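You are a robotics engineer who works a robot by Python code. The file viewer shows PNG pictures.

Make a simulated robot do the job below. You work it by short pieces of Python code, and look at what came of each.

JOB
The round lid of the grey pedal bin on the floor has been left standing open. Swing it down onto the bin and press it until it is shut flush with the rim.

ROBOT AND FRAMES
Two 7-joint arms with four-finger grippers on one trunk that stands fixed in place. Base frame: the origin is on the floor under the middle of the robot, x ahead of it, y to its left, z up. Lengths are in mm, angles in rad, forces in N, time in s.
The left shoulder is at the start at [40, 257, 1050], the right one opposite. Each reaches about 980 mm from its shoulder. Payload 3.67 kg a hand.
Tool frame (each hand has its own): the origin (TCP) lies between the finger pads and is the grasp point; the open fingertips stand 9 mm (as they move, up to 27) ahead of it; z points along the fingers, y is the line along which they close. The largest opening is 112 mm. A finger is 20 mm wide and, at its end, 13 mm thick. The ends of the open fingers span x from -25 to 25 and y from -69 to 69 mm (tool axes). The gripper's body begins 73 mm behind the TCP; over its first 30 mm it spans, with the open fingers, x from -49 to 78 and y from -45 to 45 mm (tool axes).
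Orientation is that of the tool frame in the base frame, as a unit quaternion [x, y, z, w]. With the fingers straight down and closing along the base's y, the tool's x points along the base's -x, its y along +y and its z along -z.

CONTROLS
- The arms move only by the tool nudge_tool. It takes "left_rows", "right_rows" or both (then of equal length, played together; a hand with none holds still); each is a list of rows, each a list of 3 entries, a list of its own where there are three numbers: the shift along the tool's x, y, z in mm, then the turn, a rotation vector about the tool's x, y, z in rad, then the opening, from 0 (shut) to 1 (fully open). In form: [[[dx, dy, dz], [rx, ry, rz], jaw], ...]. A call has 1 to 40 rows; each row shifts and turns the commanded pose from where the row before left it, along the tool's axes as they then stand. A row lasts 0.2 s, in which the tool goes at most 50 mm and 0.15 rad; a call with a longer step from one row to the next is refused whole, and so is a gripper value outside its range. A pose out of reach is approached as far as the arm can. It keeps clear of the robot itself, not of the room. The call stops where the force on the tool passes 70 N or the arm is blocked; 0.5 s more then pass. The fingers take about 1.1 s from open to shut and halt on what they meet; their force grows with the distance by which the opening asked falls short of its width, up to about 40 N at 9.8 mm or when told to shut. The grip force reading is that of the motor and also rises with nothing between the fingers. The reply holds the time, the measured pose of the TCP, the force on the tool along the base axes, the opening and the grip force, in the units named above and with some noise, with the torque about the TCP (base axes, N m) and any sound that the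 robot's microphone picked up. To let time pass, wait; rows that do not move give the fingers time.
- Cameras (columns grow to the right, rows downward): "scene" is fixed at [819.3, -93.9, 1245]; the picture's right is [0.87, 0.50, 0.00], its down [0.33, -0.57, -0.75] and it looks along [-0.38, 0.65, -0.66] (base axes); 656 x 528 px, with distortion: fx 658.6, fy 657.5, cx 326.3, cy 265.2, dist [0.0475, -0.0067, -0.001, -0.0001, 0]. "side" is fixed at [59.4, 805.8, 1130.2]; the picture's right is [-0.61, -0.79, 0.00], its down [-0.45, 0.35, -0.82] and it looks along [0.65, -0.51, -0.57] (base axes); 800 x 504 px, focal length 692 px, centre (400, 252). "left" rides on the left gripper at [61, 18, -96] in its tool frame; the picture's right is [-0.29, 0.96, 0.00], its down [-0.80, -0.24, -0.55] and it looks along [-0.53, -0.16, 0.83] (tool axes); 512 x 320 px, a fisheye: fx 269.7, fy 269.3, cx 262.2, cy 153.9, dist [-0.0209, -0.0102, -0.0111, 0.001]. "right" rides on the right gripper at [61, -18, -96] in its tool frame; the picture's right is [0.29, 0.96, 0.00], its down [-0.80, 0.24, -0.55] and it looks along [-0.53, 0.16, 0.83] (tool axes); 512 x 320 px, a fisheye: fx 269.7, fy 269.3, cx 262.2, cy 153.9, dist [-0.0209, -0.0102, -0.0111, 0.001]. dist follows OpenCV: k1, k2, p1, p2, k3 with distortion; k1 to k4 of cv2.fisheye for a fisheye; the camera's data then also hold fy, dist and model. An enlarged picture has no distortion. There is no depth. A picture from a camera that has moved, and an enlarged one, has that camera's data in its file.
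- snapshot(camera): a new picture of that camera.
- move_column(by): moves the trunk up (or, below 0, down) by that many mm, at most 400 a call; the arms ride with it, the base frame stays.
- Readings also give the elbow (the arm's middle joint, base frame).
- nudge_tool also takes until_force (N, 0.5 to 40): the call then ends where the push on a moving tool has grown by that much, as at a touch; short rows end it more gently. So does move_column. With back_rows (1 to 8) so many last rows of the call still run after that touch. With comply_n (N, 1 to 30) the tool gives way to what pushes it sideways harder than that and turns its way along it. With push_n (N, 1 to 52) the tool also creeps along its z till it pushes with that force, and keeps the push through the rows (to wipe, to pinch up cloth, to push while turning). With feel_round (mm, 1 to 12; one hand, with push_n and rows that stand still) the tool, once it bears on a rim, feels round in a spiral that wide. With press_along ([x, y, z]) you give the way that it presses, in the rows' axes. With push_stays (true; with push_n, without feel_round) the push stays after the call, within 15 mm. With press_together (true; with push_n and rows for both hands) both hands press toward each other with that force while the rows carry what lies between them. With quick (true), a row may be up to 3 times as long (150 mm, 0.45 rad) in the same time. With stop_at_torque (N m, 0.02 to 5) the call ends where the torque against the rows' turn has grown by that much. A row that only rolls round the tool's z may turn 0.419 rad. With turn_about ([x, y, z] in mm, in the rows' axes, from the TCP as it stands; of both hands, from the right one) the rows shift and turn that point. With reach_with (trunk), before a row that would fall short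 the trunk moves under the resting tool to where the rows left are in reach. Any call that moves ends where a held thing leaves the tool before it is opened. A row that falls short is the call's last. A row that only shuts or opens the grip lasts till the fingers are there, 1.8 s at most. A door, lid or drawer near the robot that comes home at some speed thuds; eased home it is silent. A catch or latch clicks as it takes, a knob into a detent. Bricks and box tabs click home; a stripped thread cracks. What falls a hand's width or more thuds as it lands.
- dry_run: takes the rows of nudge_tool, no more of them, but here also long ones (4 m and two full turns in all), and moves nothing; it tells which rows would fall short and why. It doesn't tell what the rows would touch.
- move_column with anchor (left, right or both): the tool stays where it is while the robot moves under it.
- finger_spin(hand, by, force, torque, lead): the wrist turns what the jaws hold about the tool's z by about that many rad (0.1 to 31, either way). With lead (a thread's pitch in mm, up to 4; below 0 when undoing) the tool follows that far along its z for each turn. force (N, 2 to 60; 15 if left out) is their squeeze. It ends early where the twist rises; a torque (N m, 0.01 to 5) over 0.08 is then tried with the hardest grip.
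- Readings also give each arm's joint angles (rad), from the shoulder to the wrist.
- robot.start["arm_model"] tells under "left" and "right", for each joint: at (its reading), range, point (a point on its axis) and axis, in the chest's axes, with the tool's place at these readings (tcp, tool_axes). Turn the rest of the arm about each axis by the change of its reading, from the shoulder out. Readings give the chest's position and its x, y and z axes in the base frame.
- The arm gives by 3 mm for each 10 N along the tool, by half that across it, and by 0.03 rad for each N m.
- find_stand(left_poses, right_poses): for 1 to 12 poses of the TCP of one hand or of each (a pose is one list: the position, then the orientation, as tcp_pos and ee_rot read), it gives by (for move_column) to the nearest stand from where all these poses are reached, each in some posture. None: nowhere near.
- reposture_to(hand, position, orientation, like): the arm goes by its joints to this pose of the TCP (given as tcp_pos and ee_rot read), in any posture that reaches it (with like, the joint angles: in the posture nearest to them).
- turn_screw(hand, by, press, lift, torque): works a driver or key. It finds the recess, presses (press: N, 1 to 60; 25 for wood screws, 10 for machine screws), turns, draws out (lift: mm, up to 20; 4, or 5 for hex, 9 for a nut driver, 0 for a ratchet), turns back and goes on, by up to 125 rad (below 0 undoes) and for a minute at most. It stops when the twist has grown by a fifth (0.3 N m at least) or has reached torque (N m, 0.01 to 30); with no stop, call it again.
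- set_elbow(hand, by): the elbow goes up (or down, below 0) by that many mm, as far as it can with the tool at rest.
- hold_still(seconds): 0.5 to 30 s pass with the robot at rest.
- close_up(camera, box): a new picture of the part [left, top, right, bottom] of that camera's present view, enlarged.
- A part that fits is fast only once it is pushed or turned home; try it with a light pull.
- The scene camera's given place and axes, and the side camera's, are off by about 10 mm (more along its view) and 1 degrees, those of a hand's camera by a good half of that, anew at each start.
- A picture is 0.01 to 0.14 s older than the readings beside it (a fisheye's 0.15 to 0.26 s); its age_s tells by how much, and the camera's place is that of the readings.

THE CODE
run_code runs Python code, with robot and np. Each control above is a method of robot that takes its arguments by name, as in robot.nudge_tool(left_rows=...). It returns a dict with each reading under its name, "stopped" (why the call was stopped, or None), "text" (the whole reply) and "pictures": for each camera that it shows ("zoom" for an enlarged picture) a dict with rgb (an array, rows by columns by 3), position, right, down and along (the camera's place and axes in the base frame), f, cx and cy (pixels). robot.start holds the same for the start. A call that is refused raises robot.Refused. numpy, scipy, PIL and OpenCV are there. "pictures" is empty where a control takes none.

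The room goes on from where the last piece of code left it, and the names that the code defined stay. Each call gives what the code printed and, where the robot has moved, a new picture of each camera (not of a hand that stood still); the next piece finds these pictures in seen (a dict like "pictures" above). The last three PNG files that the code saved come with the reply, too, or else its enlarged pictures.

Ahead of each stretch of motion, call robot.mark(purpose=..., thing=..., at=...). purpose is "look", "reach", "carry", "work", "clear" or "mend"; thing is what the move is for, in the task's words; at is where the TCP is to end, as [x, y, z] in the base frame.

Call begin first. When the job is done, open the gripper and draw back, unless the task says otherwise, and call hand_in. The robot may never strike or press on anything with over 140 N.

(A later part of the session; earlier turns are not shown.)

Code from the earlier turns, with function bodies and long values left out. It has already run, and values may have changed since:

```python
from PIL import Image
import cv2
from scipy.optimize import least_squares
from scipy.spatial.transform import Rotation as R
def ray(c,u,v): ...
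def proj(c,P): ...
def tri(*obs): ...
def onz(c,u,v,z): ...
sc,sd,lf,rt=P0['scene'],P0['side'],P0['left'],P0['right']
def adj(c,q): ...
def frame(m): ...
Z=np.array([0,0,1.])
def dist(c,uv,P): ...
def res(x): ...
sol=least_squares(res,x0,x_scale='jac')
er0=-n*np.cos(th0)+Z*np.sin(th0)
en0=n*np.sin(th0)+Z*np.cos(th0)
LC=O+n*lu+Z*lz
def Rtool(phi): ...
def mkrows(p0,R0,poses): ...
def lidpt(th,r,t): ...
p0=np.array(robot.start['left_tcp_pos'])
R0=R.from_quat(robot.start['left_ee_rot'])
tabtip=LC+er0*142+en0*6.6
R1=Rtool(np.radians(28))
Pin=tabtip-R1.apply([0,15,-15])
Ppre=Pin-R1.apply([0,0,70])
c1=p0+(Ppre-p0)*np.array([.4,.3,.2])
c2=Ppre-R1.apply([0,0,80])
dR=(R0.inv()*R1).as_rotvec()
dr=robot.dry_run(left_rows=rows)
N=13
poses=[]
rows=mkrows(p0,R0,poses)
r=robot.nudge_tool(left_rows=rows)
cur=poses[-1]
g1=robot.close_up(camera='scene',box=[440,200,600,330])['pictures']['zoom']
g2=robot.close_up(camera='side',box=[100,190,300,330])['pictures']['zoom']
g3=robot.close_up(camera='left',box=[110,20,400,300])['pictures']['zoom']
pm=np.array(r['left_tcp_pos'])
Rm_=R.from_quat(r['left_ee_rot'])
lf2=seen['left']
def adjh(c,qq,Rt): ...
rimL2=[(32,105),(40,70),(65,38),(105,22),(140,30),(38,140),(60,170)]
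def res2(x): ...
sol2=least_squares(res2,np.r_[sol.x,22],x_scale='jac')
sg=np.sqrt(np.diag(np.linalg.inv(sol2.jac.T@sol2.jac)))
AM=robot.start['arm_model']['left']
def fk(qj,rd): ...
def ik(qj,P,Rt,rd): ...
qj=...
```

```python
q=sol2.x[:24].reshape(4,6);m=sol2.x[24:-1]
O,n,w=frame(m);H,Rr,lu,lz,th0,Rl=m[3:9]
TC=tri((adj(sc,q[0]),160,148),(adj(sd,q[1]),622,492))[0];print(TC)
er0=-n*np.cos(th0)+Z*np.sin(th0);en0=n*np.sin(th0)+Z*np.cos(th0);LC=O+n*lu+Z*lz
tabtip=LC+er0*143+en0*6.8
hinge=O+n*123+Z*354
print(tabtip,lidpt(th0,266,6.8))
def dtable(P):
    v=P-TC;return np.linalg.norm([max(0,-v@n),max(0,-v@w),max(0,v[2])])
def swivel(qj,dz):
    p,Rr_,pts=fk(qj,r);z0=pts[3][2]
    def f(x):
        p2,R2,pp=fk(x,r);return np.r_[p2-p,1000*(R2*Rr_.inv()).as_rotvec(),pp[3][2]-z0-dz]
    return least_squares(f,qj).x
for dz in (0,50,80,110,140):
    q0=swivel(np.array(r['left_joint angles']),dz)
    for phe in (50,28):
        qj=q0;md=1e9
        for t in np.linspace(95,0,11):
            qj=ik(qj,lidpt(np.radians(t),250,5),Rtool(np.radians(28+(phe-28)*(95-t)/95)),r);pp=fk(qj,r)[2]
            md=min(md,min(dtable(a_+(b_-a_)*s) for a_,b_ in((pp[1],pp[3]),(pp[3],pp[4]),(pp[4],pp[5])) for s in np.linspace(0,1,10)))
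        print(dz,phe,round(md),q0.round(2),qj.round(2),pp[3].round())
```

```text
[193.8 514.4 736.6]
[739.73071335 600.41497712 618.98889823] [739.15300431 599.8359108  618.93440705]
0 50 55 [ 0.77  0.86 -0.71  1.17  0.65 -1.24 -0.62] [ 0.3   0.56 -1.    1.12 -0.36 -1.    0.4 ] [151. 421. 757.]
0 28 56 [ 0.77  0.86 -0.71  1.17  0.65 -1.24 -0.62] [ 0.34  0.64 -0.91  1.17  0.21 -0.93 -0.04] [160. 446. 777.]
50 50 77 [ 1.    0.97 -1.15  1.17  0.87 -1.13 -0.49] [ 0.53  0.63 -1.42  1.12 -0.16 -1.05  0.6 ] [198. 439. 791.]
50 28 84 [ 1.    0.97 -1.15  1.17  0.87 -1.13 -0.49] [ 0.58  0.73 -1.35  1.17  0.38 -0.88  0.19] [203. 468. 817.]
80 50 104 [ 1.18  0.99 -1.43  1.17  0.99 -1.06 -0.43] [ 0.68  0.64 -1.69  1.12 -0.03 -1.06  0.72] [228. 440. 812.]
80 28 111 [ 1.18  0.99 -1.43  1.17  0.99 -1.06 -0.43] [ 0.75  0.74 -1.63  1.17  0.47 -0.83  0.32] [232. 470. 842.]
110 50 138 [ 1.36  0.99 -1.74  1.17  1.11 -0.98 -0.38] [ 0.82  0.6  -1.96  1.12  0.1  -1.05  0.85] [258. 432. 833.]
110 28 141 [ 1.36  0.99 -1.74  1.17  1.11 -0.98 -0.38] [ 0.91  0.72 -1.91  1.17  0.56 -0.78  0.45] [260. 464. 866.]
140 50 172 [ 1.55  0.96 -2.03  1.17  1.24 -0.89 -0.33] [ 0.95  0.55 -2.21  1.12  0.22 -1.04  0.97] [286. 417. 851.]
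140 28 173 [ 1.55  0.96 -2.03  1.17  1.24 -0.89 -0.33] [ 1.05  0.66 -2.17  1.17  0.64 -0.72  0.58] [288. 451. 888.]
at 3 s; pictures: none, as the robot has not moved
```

```python
def ftip(g): return np.interp(g,[0,40,70,112],[27,25,20.5,9])
def cage(thd,phd,g,rt,extra=0):
    al=np.radians(90-thd-phd)
    tt=max(20,10+(267-rt)*np.tan(-al),20+max(0,236-rt)*np.tan(-al))+extra
    Rt=Rtool(np.radians(phd))
    return (lidpt(np.radians(thd),rt,tt)-Rt.apply([0,g/2,ftip(g)]),Rt,g/112)
ins=cage(94,28,50,237,4)
print(cur[0],ins[0],ins[1].inv().apply(tabtip-ins[0]),cur[1].inv().apply(tabtip-cur[0]))
robot.mark(purpose='reach',thing='lid of the pedal bin',at=ins[0].round().tolist())
r=robot.set_elbow(hand='left',by=130);print(r['text'])
if np.linalg.norm(np.array(r['left_tcp_pos'])-cur[0])<5:
    poses=[(cur[0]+(ins[0]-cur[0])*s,ins[1],cur[2]+(ins[2]-cur[2])*s) for s in (.12,.38,.68,.9,1)]
    r=robot.nudge_tool(left_rows=mkrows(cur[0],cur[1],poses));cur=poses[-1]
    print(r['stopped'],r['left_tcp_pos'],r['left_wrist_force'],r['left_elbow'])
    if r['stopped'] is None and np.linalg.norm(r['left_wrist_force'])<4:
        poses=[cage(t,28,g,rt_) for t,g,rt_ in((92.5,46,236),(89.5,42,235),(85.5,42,233),(81,42,231),(76.5,42,229),(72.5,42,227),(70,42,226))]
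        robot.mark(purpose='work',thing='lid of the pedal bin',at=cage(0,50,55,226)[0].round().tolist())
        r=robot.nudge_tool(left_rows=mkrows(cur[0],cur[1],poses));cur=poses[-1];print(r['text'],cur[0])
g1=robot.close_up(camera='scene',box=[370,220,570,450])['pictures']['zoom']
g2=robot.close_up(camera='side',box=[130,230,430,480])['pictures']['zoom']
```

```text
[706.66995198 572.63961499 660.91062417] [731.97158129 592.63761556 597.29042111] [ 6.85695751e-14  1.98868516e+01 -1.40010188e+01] [-3.77194804 18.29859246 57.20882547]
t: 6.2
left_tcp_pos: [705.7, 573.0, 661.0]
left_ee_rot: [0.372, 0.896, 0.225, 0.092]
left_wrist_force: [0.4, 1.0, -0.3]
left_moment: [-0.03, 0.0, -0.01]
left_finger_gap: 69.6
left_gripper_force: 0.1
left_joint angles: [1.504, 0.97, -1.958, 1.169, 1.204, -0.916, -0.344]
left_elbow: [261.8, 529.0, 1021.6]
right_tcp_pos: [503.7, 59.2, 836.2]
right_ee_rot: [0.0, 1.0, -0.001, 0.0]
right_wrist_force: [0.5, 1.0, -0.1]
right_moment: [0.01, -0.01, -0.01]
right_finger_gap: 112.0
right_gripper_force: 0.0
right_joint angles: [1.396, 0.272, -1.354, 1.658, -1.73, 1.751, -1.789]
right_elbow: [382.0, -320.1, 993.7]
trunk travel left (down, up): [-170.0, 344.0]
chest position: [5.5, 2.1, 1047.6]
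chest axes: [[1.0, 0.0, -0.0052], [0.0, 1.0, -0.002], [0.0052, 0.002, 1.0]]
None [731.6, 592.1, 600.4] [-0.5, 0.9, -1.2] [297.1, 488.8, 983.6]
t: 10.1
left_tcp_pos: [656.8, 518.8, 588.4]
left_ee_rot: [0.372, 0.896, 0.224, 0.094]
left_wrist_force: [0.5, 0.5, -0.6]
left_moment: [0.02, 0.01, -0.01]
left_finger_gap: 41.5
left_gripper_force: 0.1
left_joint angles: [1.431, 0.984, -2.035, 1.347, 1.021, -0.864, -0.051]
left_elbow: [255.1, 532.5, 1005.3]
right_tcp_pos: [503.9, 59.4, 835.8]
right_ee_rot: [-0.001, 1.0, -0.001, 0.0]
right_wrist_force: [-0.5, -0.4, 0.8]
right_moment: [-0.01, -0.03, -0.01]
right_finger_gap: 112.0
right_gripper_force: 0.0
right_joint angles: [1.393, 0.271, -1.36, 1.656, -1.733, 1.745, -1.791]
right_elbow: [383.5, -318.6, 993.0]
left joints allow a turn about the tool's z of: [2.967, -3.142]
trunk travel left (down, up): [-170.0, 344.0]
chest position: [4.5, 1.3, 1048.7]
chest axes: [[1.0, 0.0, -0.0051], [0.0, 1.0, -0.002], [0.0051, 0.002, 1.0]] [659.01569385 519.51032372 584.95747557]
at 10 s; pictures: scene, left, side, 026_zoom.png, 027_zoom.png
```

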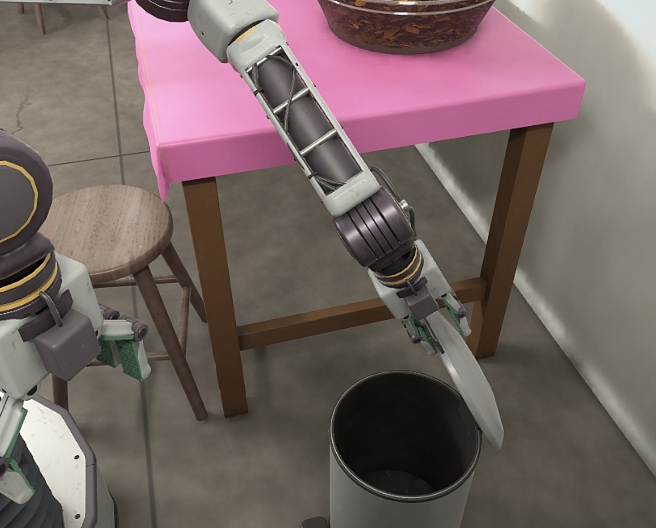

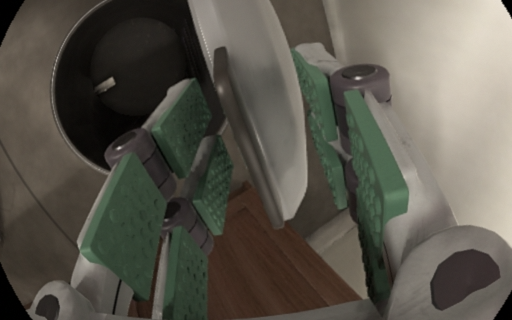

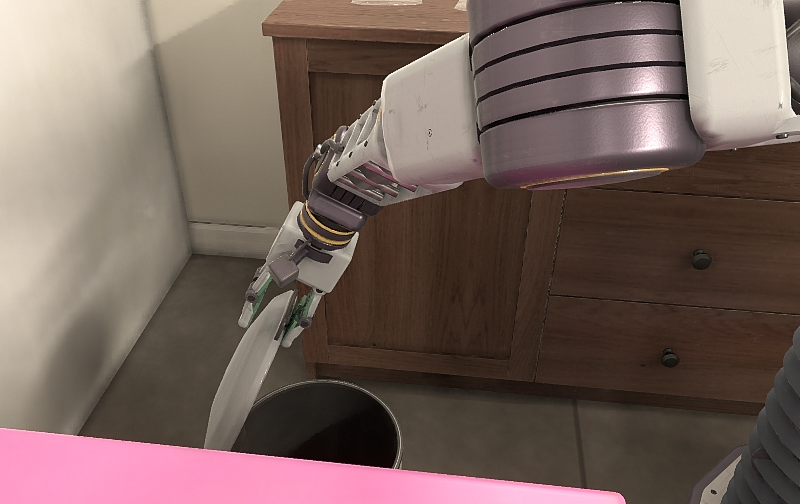

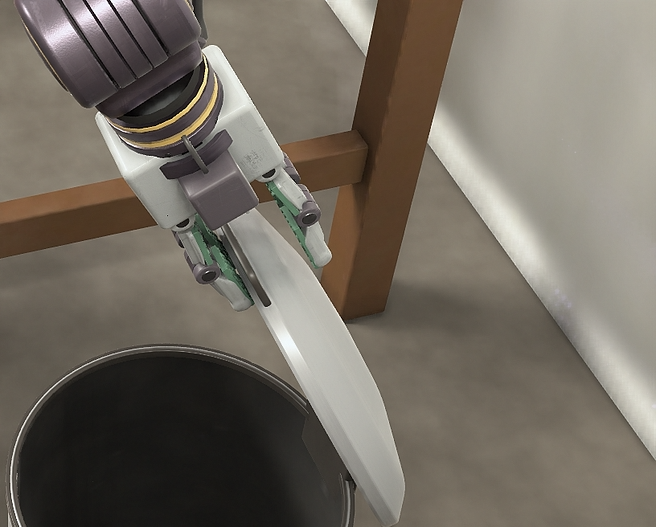

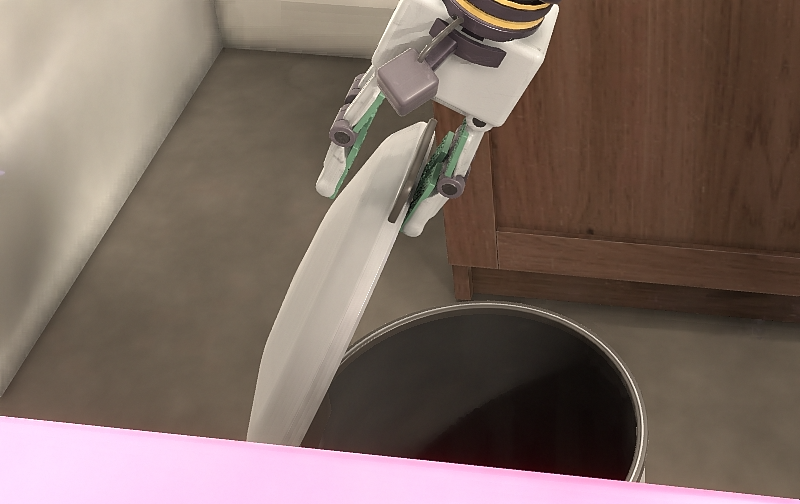

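```python
g3=robot.close_up(camera='left',box=[130,0,400,260])['pictures']['zoom']
pm=np.array(r['left_tcp_pos']);Rm_=R.from_quat(r['left_ee_rot'])
G1,G2=adj(g1,q[0]),adj(g2,q[1]);LF=adjh(seen['left'],q[2],Rm_)
def uvz(P): return np.array([(P-O)@n,(P-O)@w,P[2]]).round(1)
Pa=tri((G2,392,221),(LF,220,48));print(Pa,uvz(Pa[0]))
Pb=tri((G2,434,120),(LF,279,227));print(Pb,uvz(Pb[0]))
for t in (70,68,66): print(t,uvz(lidpt(np.radians(t),240,6.8)),uvz(lidpt(np.radians(t),266,6.8)))
def overlay(c,th,rings,name):
    im=cv2.resize(c['rgb'],None,fx=2,fy=2,interpolation=cv2.INTER_CUBIC)
    for (rad,t),col in zip(rings,[(255,0,0),(0,255,0),(0,0,255),(255,255,0),(255,0,255),(0,255,255)]):
        P=np.array([lidpt(th,123+rad*np.cos(a_),t)+w*rad*np.sin(a_) for a_ in np.linspace(0,2*np.pi,90)])
        for u,v in proj(c,P): cv2.circle(im,(int(2*u+.5),int(2*v+.5)),1,col,-1)
    Image.fromarray(im).save(name)
rings=[(122.5,0),(122.5,12),(100,24),(60,34)]
overlay(G1,np.radians(67),rings,'o1.png');overlay(G2,np.radians(67),rings,'o2.png');overlay(adjh(g3,q[2],Rm_),np.radians(67),rings,'o3.png')
```

```text
(array([630.4, 543.1, 574.2]), [6.2, 6.2]) [ 30.3  36.9 574.2]
(array([771.5, 428.9, 504.1]), [0.7, 0.7]) [  49.1 -143.6  504.1]
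70 [ 45.4   0.  581.2] [ 36.5  -0.  605.6]
68 [ 37.5  -0.  578.3] [ 27.8  -0.  602.4]
66 [ 29.8   0.  575.2] [ 19.2  -0.  599. ]
at 10 s; pictures: o1.png, o2.png, o3.png
```

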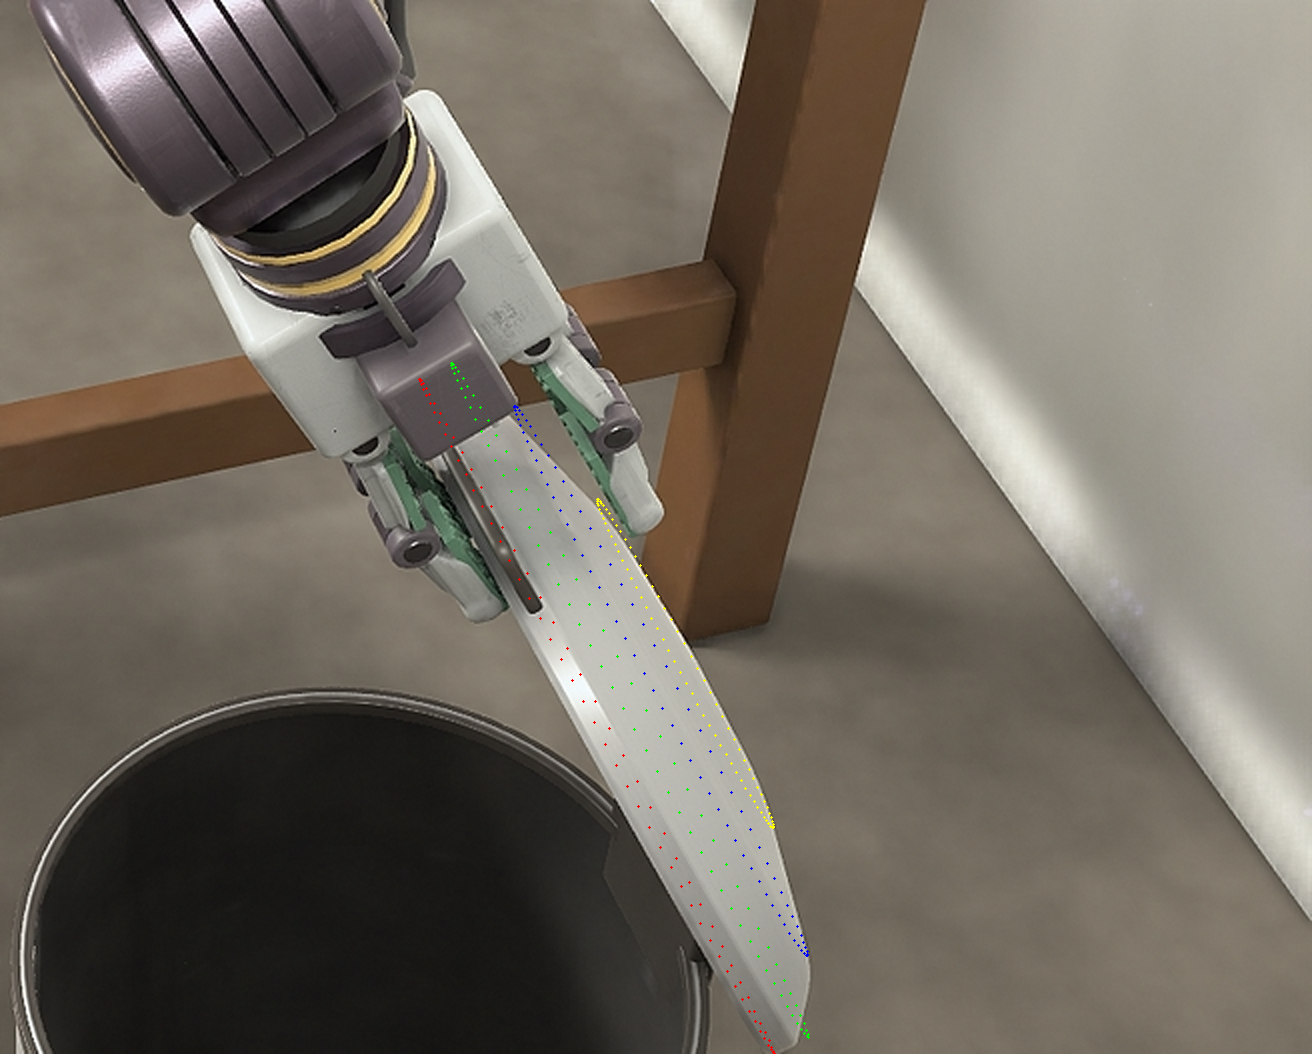

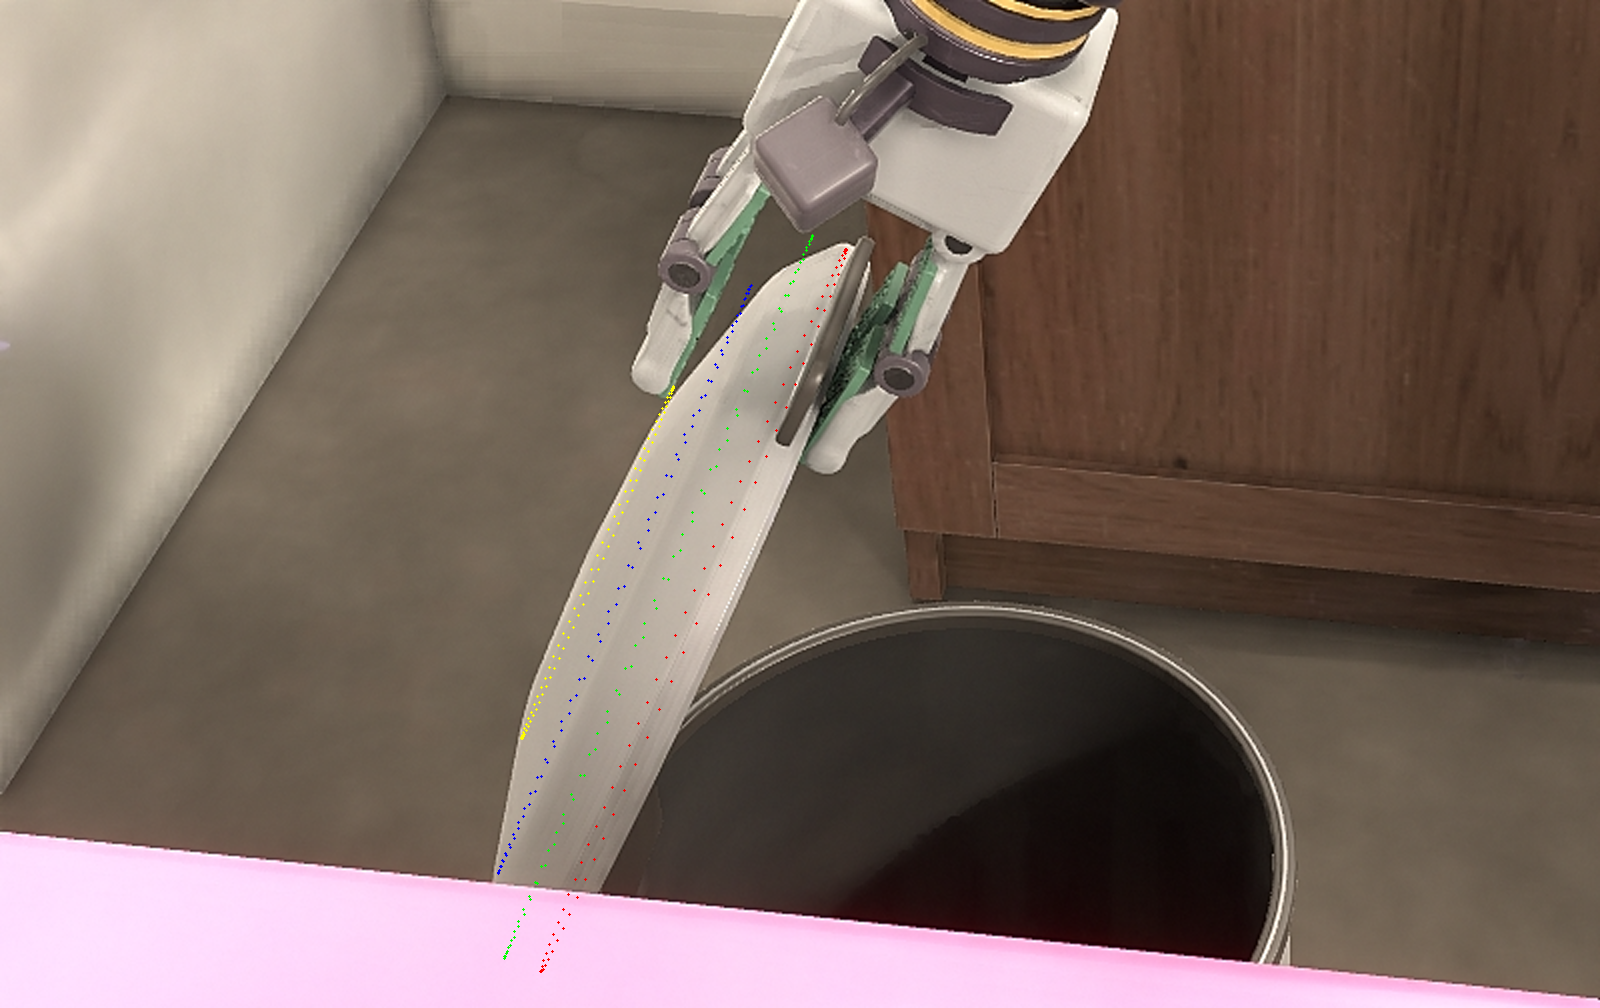

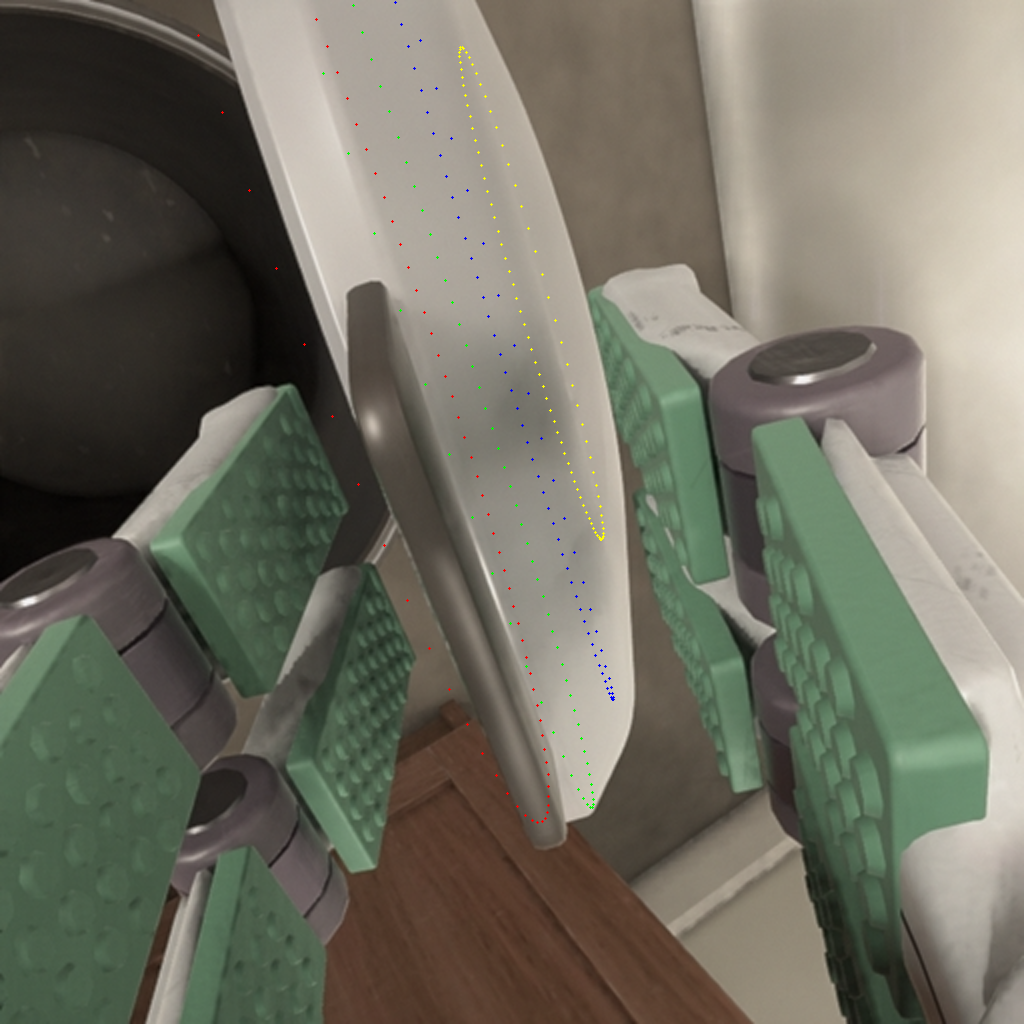

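```python
poses=[]
ths=[67.5,63.5,58,52,46,40,34,28,23,19,16.5,15]
for t in ths:
    s=(70-t)/55
    poses.append(cage(t,28+17*s,42 if t>45 else 48,226,4*min(1,2*s)))
rows=mkrows(cur[0],cur[1],poses)
print(robot.dry_run(left_rows=rows)['text'])
robot.mark(purpose='work',thing='lid of the pedal bin',at=poses[-1][0].round().tolist())
r=robot.nudge_tool(left_rows=rows);cur=poses[-1];print(r['text'],cur[0])
g1=robot.close_up(camera='scene',box=[280,310,510,520])['pictures']['zoom']
g2=robot.close_up(camera='side',box=[200,300,480,490])['pictures']['zoom']
g3=robot.close_up(camera='left',box=[130,0,400,260])['pictures']['zoom']
```

```text
every row is in reach
t: 13.5
left_tcp_pos: [545.5, 407.0, 435.9]
left_ee_rot: [0.353, 0.854, 0.353, 0.146]
left_wrist_force: [-2.4, -0.6, -0.2]
left_moment: [0.0, 0.08, -0.05]
left_finger_gap: 48.2
left_gripper_force: 0.7
left_joint angles: [1.103, 0.777, -2.133, 1.471, 0.278, -1.096, 0.799]
left_elbow: [272.5, 482.2, 911.6]
right_tcp_pos: [503.6, 59.1, 836.1]
right_ee_rot: [0.0, 1.0, -0.001, 0.0]
right_wrist_force: [0.2, -0.3, 0.3]
right_moment: [-0.01, -0.01, 0.01]
right_finger_gap: 112.0
right_gripper_force: 0.0
right_joint angles: [1.395, 0.271, -1.358, 1.656, -1.731, 1.747, -1.789]
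right_elbow: [383.3, -318.6, 994.7]
left joints allow a turn about the tool's z of: [4.014, -3.665]
trunk travel left (down, up): [-170.0, 344.0]
chest position: [4.8, 1.7, 1049.4]
chest axes: [[1.0, 0.0, -0.0047], [0.0, 1.0, -0.0015], [0.0047, 0.0015, 1.0]] [547.98502436 408.21879599 433.60205102]
at 14 s; pictures: scene, left, side, 032_zoom.png, 033_zoom.png, 034_zoom.png
```

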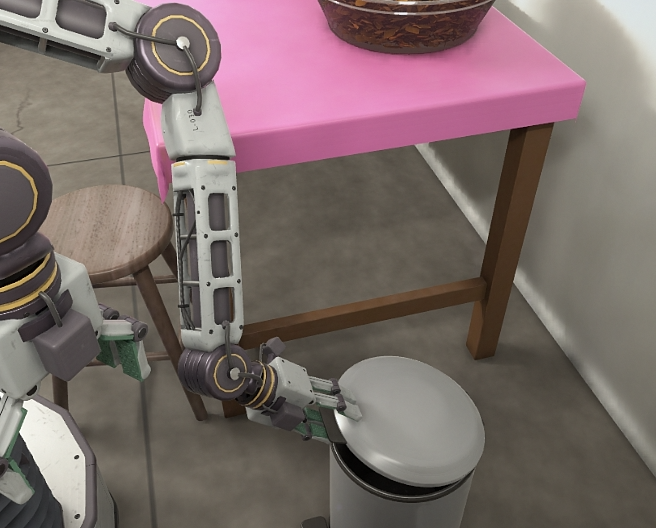

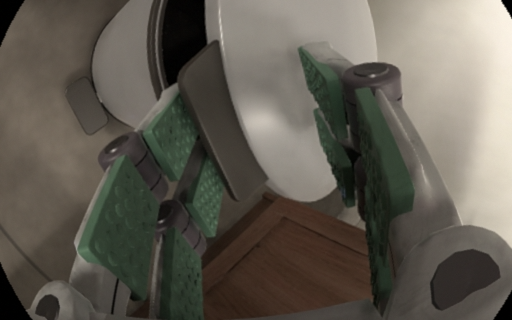

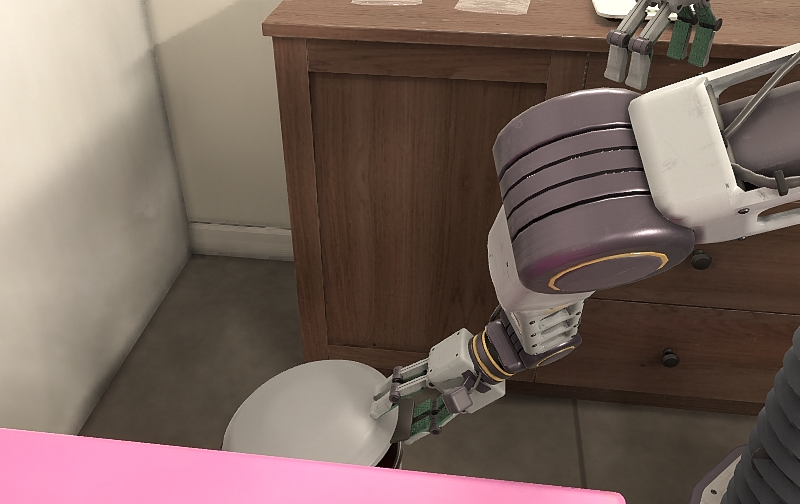

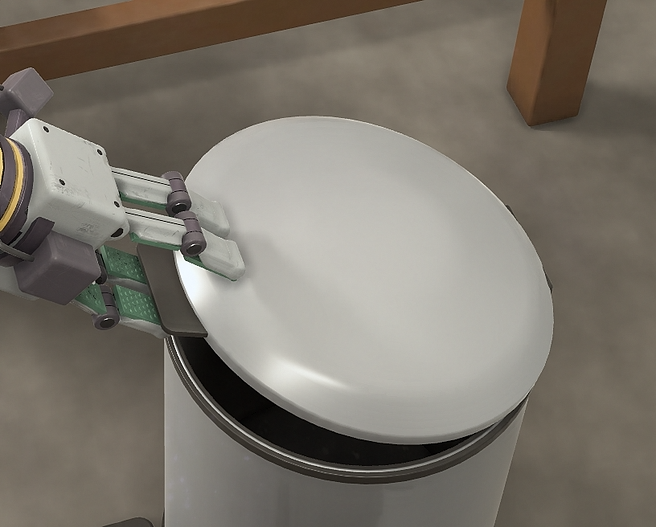

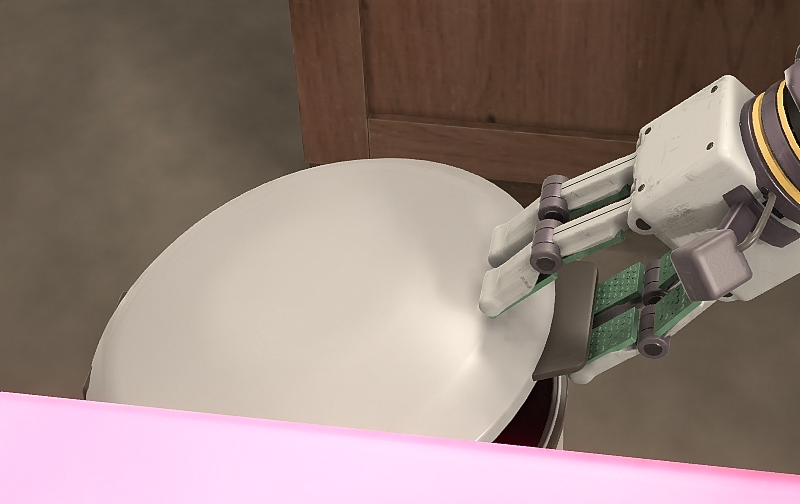

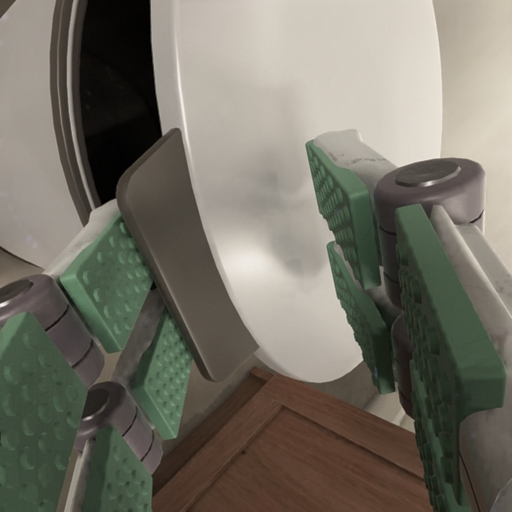

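```python
pm=np.array(r['left_tcp_pos']);Rm_=R.from_quat(r['left_ee_rot'])
G1,G2,G3=adj(g1,q[0]),adj(g2,q[1]),adjh(g3,q[2],Rm_)
for nm,obs in (('base+w',((G2,535,377),(G3,178,128))),('base-w',((G1,206,333),(G3,259,347))),('tip-w',((G1,165,331),(G2,597,264),(G3,212,380))),('tip+w',((G1,138,249),(G2,584,368),(G3,120,186))),
   ('upper finger +',((G2,492,318),(G3,306,142))),):
    P,e=tri(*obs);print(nm,uvz(P),e,Rm_.inv().apply(P-pm).round(1))
for v in ([0,24,24],[0,-24,24]):print(uvz(pm+Rm_.apply(v)),uvz(cur[0]+cur[1].apply(v)))
for t in (15,14,13,12):print(t,uvz(lidpt(np.radians(t),240,10)),uvz(lidpt(np.radians(t),265,10)))
for p in [(55,30),(51,80),(56,140),(75,205)]:
    print([ (z,round(float(np.linalg.norm((onz(G3,*p,z)-O)[:2])),1)) for z in (340,345,350)])
for t,ph,g in ((10,46,50),(6,47,53),(3,48,56),(0,48,60)):
    P,Rt,j=cage(t,ph,g,226,4);print(t,uvz(P+Rt.apply([0,g/2,ftip(g)])),uvz(P+Rt.apply([0,-g/2,ftip(g)])))
```

```text
base+w [-111.8   38.4  414.4] [0.2, 0.2] [37.5 -5.1 25.2]
base-w [-111.6  -37.6  414.9] [0.7, 0.7] [-38.5  -4.7  25. ]
tip-w [-134.9  -32.1  418.9] [0.5, 1.2, 1.4] [-33.  -18.3   5.8]
tip+w [-134.3   31.5  415.4] [0.6, 0.9, 0.9] [ 30.6 -20.3   8.7]
upper finger + [-89.4  24.8 436.5] [0.7, 0.7] [23.8 26.4 25.5]
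[-92.1   0.9 435.9] [-89.5  -0.  433.6]
[-126.1    0.9  402. ] [-123.4   -0.   399.7]
15 [-106.8   -0.   423.8] [-130.9   -0.   430.3]
14 [-107.9    0.   419.8] [-132.2   -0.   425.9]
13 [-109.    -0.   415.8] [-133.4   -0.   421.4]
12 [-110.1   -0.   411.7] [-134.5   -0.   416.9]
[(340, 122.4), (345, 123.7), (350, 125.2)]
[(340, 123.2), (345, 124.8), (350, 126.4)]
[(340, 123.8), (345, 125.5), (350, 127.2)]
[(340, 123.7), (345, 125.4), (350, 127.1)]
10 [-95.7   0.  414.9] [-130.5    0.   378.9]
6 [-99.5  -0.  399.5] [-135.6   -0.   360.7]
3 [-101.5    0.   387.8] [-139.    -0.   346.2]
0 [-103.   -0.  376.] [-143.1   -0.   331.4]
at 14 s; pictures: none, as the robot has not moved
```

```python
def upper(u,z,ph,g):
    Rt=Rtool(np.radians(ph));return (O+n*u+Z*z-Rt.apply([0,g/2,ftip(g)]),Rt,g/112)
poses=[upper(u,z,45,48) for u,z in ((-91,429),(-93.5,420),(-95.5,410),(-97,401),(-98,395))]
robot.mark(purpose='work',thing='lid of the pedal bin',at=upper(-98,370,45,48)[0].round().tolist())
r=robot.nudge_tool(left_rows=mkrows(cur[0],cur[1],poses));cur=poses[-1]
print(r['stopped'],r['left_tcp_pos'],r['left_wrist_force'],[l for l in r['text'].split('\n') if 'sound' in l.lower() or 'heard' in l.lower()])
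if r['stopped'] is None and np.linalg.norm(r['left_wrist_force'])<8:
    poses=[upper(-98,395-2.25*i,45,48) for i in range(1,19)]
    r=robot.nudge_tool(left_rows=mkrows(cur[0],cur[1],poses),until_force=15)
print(r['text'])
pm=np.array(r['left_tcp_pos']);Rm_=R.from_quat(r['left_ee_rot'])
for v in ([0,24,24],[0,-24,24]):print(uvz(pm+Rm_.apply(v)))
g1=robot.close_up(camera='scene',box=[290,345,510,525])['pictures']['zoom']
g2=robot.close_up(camera='side',box=[210,340,470,490])['pictures']['zoom']
g3=robot.close_up(camera='left',box=[100,0,370,260])['pictures']['zoom']
```

```text
None [541.0, 402.9, 396.2] [-1.5, -0.6, -0.5] []
t: 18.2
left_tcp_pos: [539.7, 401.4, 375.3]
left_ee_rot: [0.351, 0.852, 0.36, 0.147]
left_wrist_force: [-3.4, -1.2, 3.3]
left_moment: [0.18, -0.16, 0.01]
left_finger_gap: 48.4
left_gripper_force: 2.4
left_joint angles: [0.977, 0.644, -2.129, 1.255, 0.241, -1.04, 0.874]
left_elbow: [277.6, 447.8, 866.7]
right_tcp_pos: [503.5, 59.2, 836.1]
right_ee_rot: [0.0, 1.0, -0.001, 0.0]
right_wrist_force: [-0.2, 0.2, 0.3]
right_moment: [0.0, 0.01, 0.03]
right_finger_gap: 112.0
right_gripper_force: 0.0
right_joint angles: [1.393, 0.269, -1.358, 1.655, -1.733, 1.747, -1.791]
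right_elbow: [383.0, -317.5, 996.1]
left joints allow a turn about the tool's z of: [4.014, -3.491]
trunk travel left (down, up): [-170.0, 344.0]
chest position: [4.3, 0.3, 1048.3]
chest axes: [[1.0, 0.0, -0.0042], [0.0, 1.0, -0.001], [0.0042, 0.001, 1.0]]
stopped in row 14 (left hand): the force on the tool changed by as much as was asked; the commanded pose now lies on the row's line, as far along as the tool got
[-100.1    1.2  375.7]
[-133.6    1.1  341.4]
at 18 s; pictures: scene, left, side, 038_zoom.png, 039_zoom.png, 040_zoom.png
```

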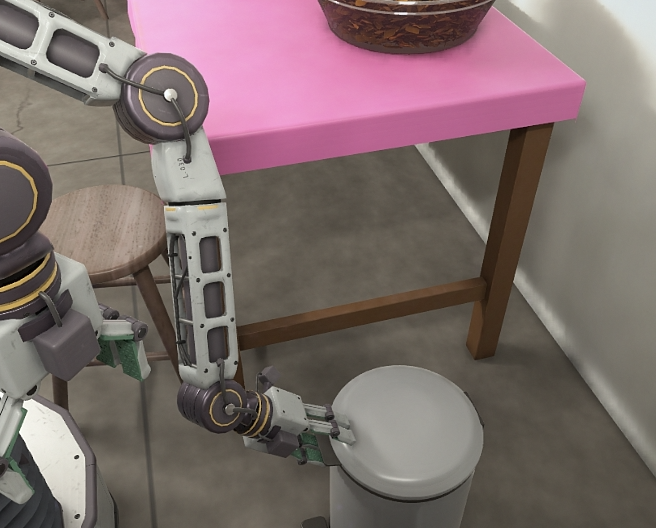

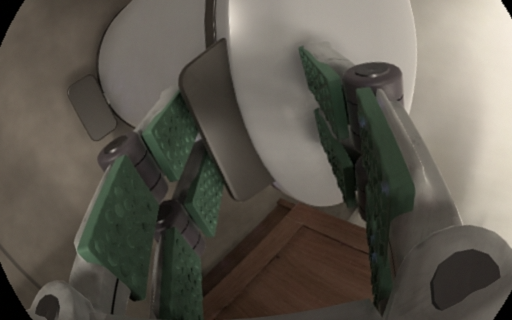

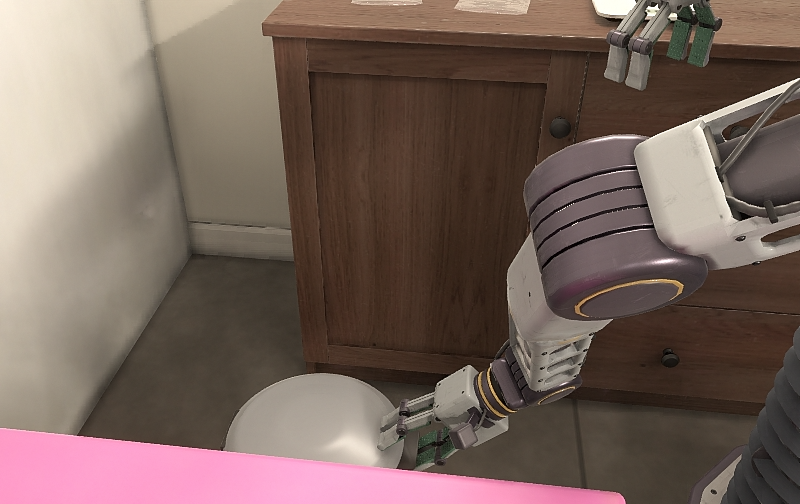

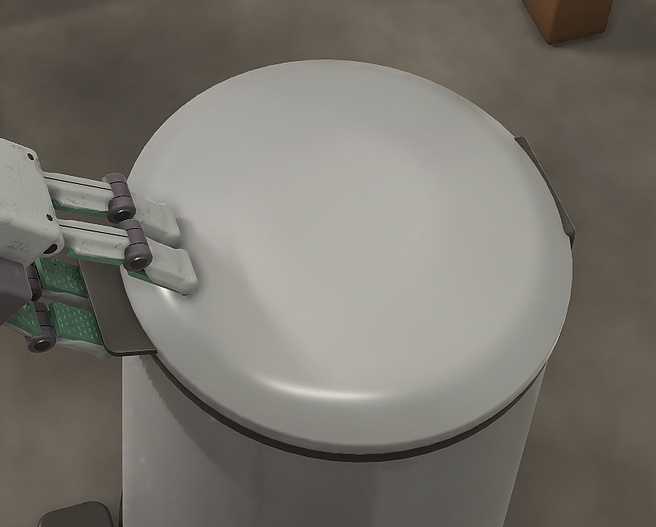

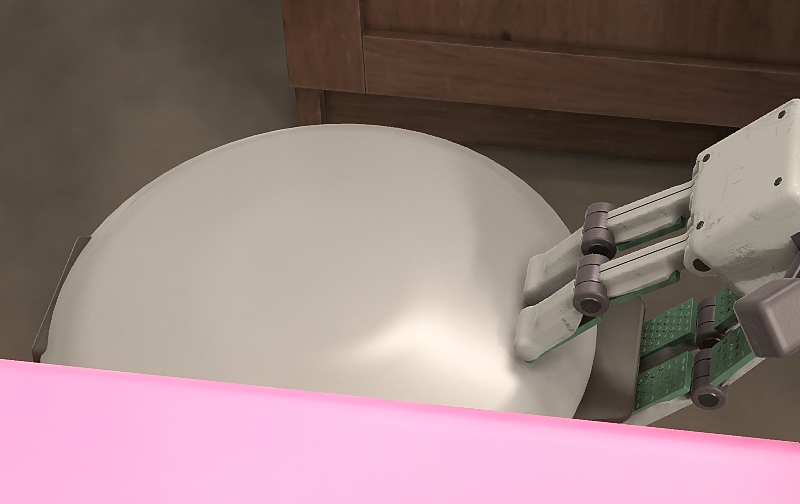

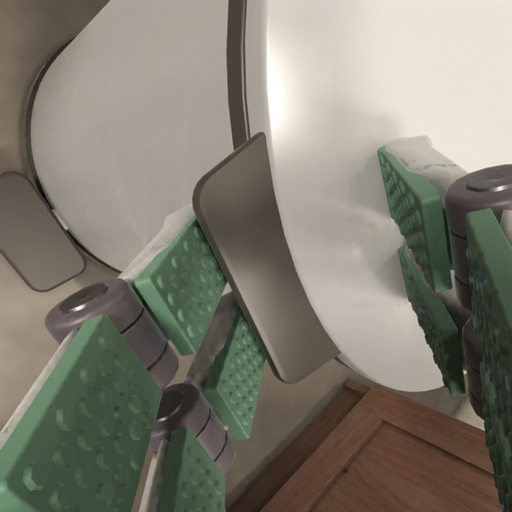

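```python
G1,G2,G3=adj(g1,q[0]),adj(g2,q[1]),adjh(g3,q[2],Rm_)
for nm,obs in (('base+w',((G2,574,418),(G3,262,132))),('base-w',((G1,156,351),(G3,339,352))),('tip-w',((G1,108,351),(G2,643,300),(G3,285,381))),('tip+w',((G1,80,263),(G2,631,417),(G3,196,187)))):
    P,e=tri(*obs);print(nm,uvz(P),e,Rm_.inv().apply(P-pm).round(1))
for t in (2,1,0,-1):print(t,uvz(lidpt(np.radians(t),240,10)),uvz(lidpt(np.radians(t),265,10)))
h1=robot.close_up(camera='scene',box=[315,445,425,520])['pictures']['zoom']
h2=robot.close_up(camera='scene',box=[400,420,510,515])['pictures']['zoom']
h3=robot.close_up(camera='left',box=[180,0,260,80])['pictures']['zoom']
```

```text
base+w [-120.1   39.6  362.5] [0.6, 0.6] [38.4  0.6 19.1]
base-w [-118.2  -37.4  358. ] [0.1, 0.1] [-38.5  -1.4  23.3]
tip-w [-142.5  -30.9  358.7] [0.1, 1.3, 1.3] [-32.  -17.8   5.4]
tip+w [-141.6   30.7  353.9] [2.4, 2.5, 4.1] [ 29.6 -20.6   9.7]
2 [-116.6   -0.   370.4] [-141.6   -0.   371.2]
1 [-116.8   -0.   366.2] [-141.8   -0.   366.6]
0 [-117.   -0.  362.] [-142.    0.  362.]
-1 [-117.1   -0.   357.8] [-142.1    0.   357.4]
at 18 s; pictures: 042_zoom.png, 043_zoom.png, 044_zoom.png
```

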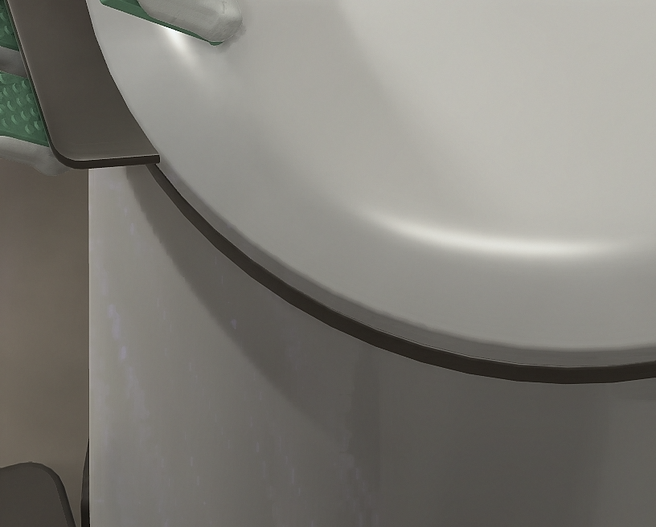

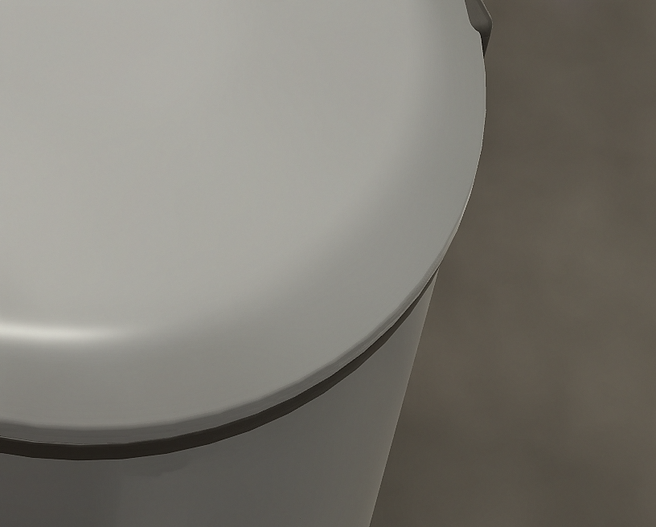

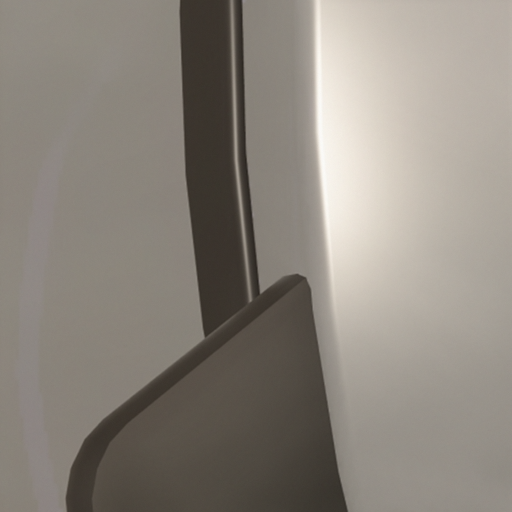

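```python
Rt=cur[1]
path=[(-5,3,48),(-16,8,50),(-31,17,60),(-45,35,75),(-54,60,92),(-58,88,108),(-59,110,112),(-59,120,112)]
poses=[(pm+n*du+Z*dz,Rt,g/112) for du,dz,g in path]
qj=r['left_joint angles'];md=1e9
for P,Rr_,j in poses:
    qj=ik(qj,P,Rr_,r);pp=fk(qj,r)[2]
    md=min(md,min(dtable(a_+(b_-a_)*s) for a_,b_ in((pp[1],pp[3]),(pp[3],pp[4]),(pp[4],pp[5])) for s in np.linspace(0,1,10)))
print('table clearance of arm axis',md)
assert md>110
robot.mark(purpose='clear',thing='lid of the pedal bin',at=poses[-1][0].round().tolist())
r=robot.nudge_tool(left_rows=mkrows(pm,Rt,poses));print(r['text'])
k1=robot.close_up(camera='scene',box=[315,445,425,520])['pictures']['zoom']
k2=robot.close_up(camera='scene',box=[290,345,510,525])['pictures']['zoom']
k3=robot.close_up(camera='right',box=[320,35,480,215])['pictures']['zoom']
```

```text
table clearance of arm axis 159.92802964410927
t: 21.0
left_tcp_pos: [499.2, 360.3, 493.8]
left_ee_rot: [0.354, 0.853, 0.354, 0.149]
left_wrist_force: [0.1, 0.4, 1.2]
left_moment: [-0.01, 0.04, 0.02]
left_finger_gap: 112.0
left_gripper_force: 0.1
left_joint angles: [1.164, 0.86, -2.133, 1.772, 0.26, -1.312, 0.815]
left_elbow: [267.2, 504.2, 934.9]
right_tcp_pos: [503.7, 59.1, 836.5]
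right_ee_rot: [0.0, 1.0, -0.001, 0.0]
right_wrist_force: [0.0, 0.3, 0.6]
right_moment: [0.01, -0.02, 0.0]
right_finger_gap: 112.0
right_gripper_force: 0.2
right_joint angles: [1.393, 0.271, -1.36, 1.655, -1.735, 1.745, -1.791]
right_elbow: [383.3, -317.1, 996.3]
left joints allow a turn about the tool's z of: [4.014, -3.491]
trunk travel left (down, up): [-170.0, 344.0]
chest position: [4.3, 1.9, 1050.0]
chest axes: [[1.0, 0.0, -0.0046], [0.0, 1.0, -0.0014], [0.0046, 0.0014, 1.0]]
at 21 s; pictures: scene, left, side, 046_zoom.png, 047_zoom.png, 048_zoom.png
```

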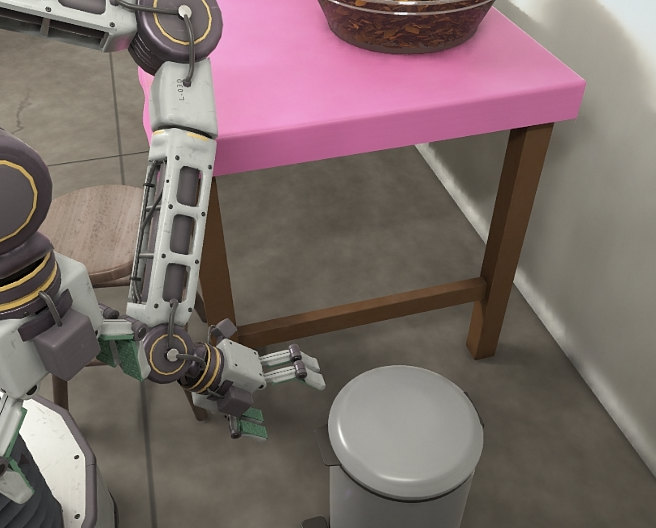

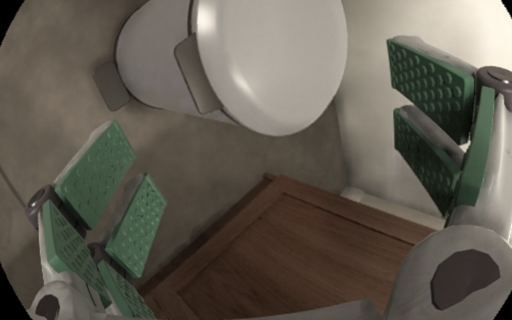

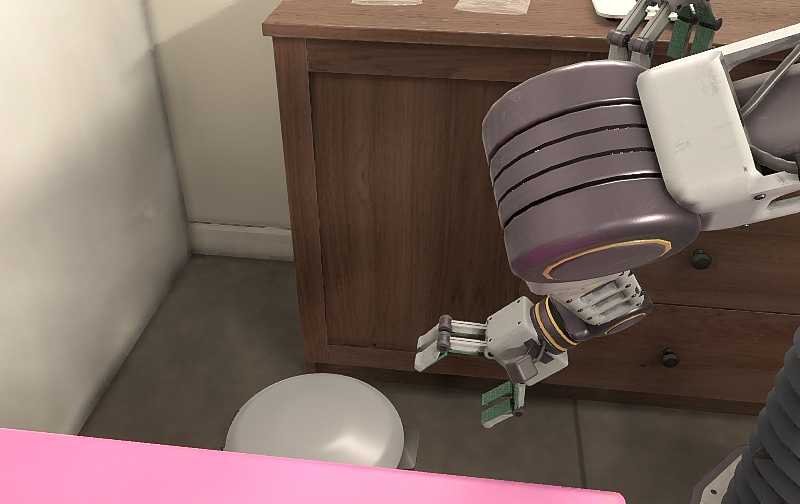

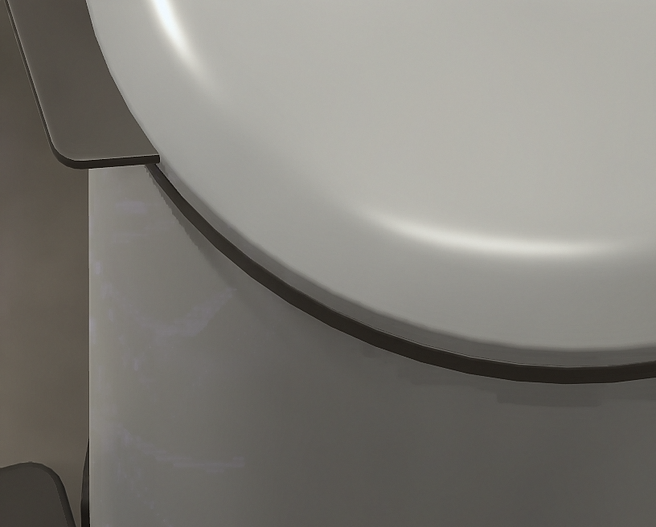

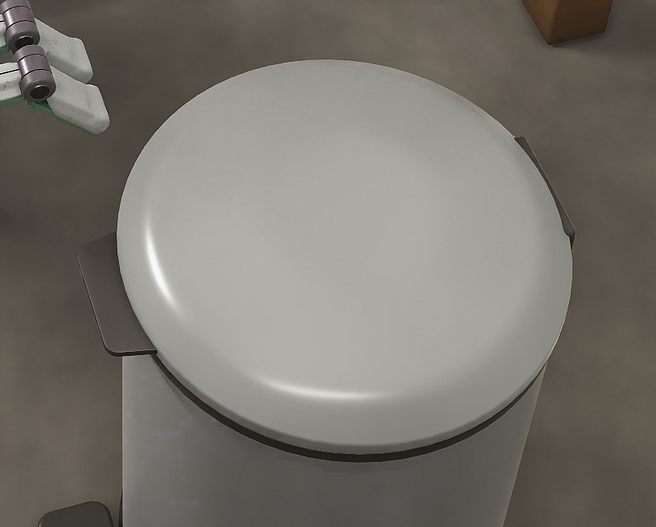

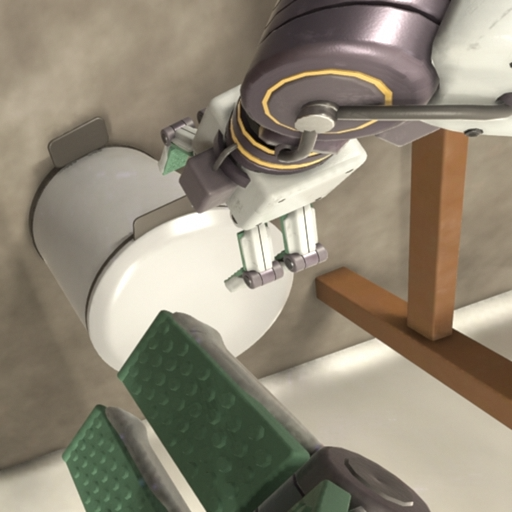

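Request:
hand_in()

```text
Handed in.
```

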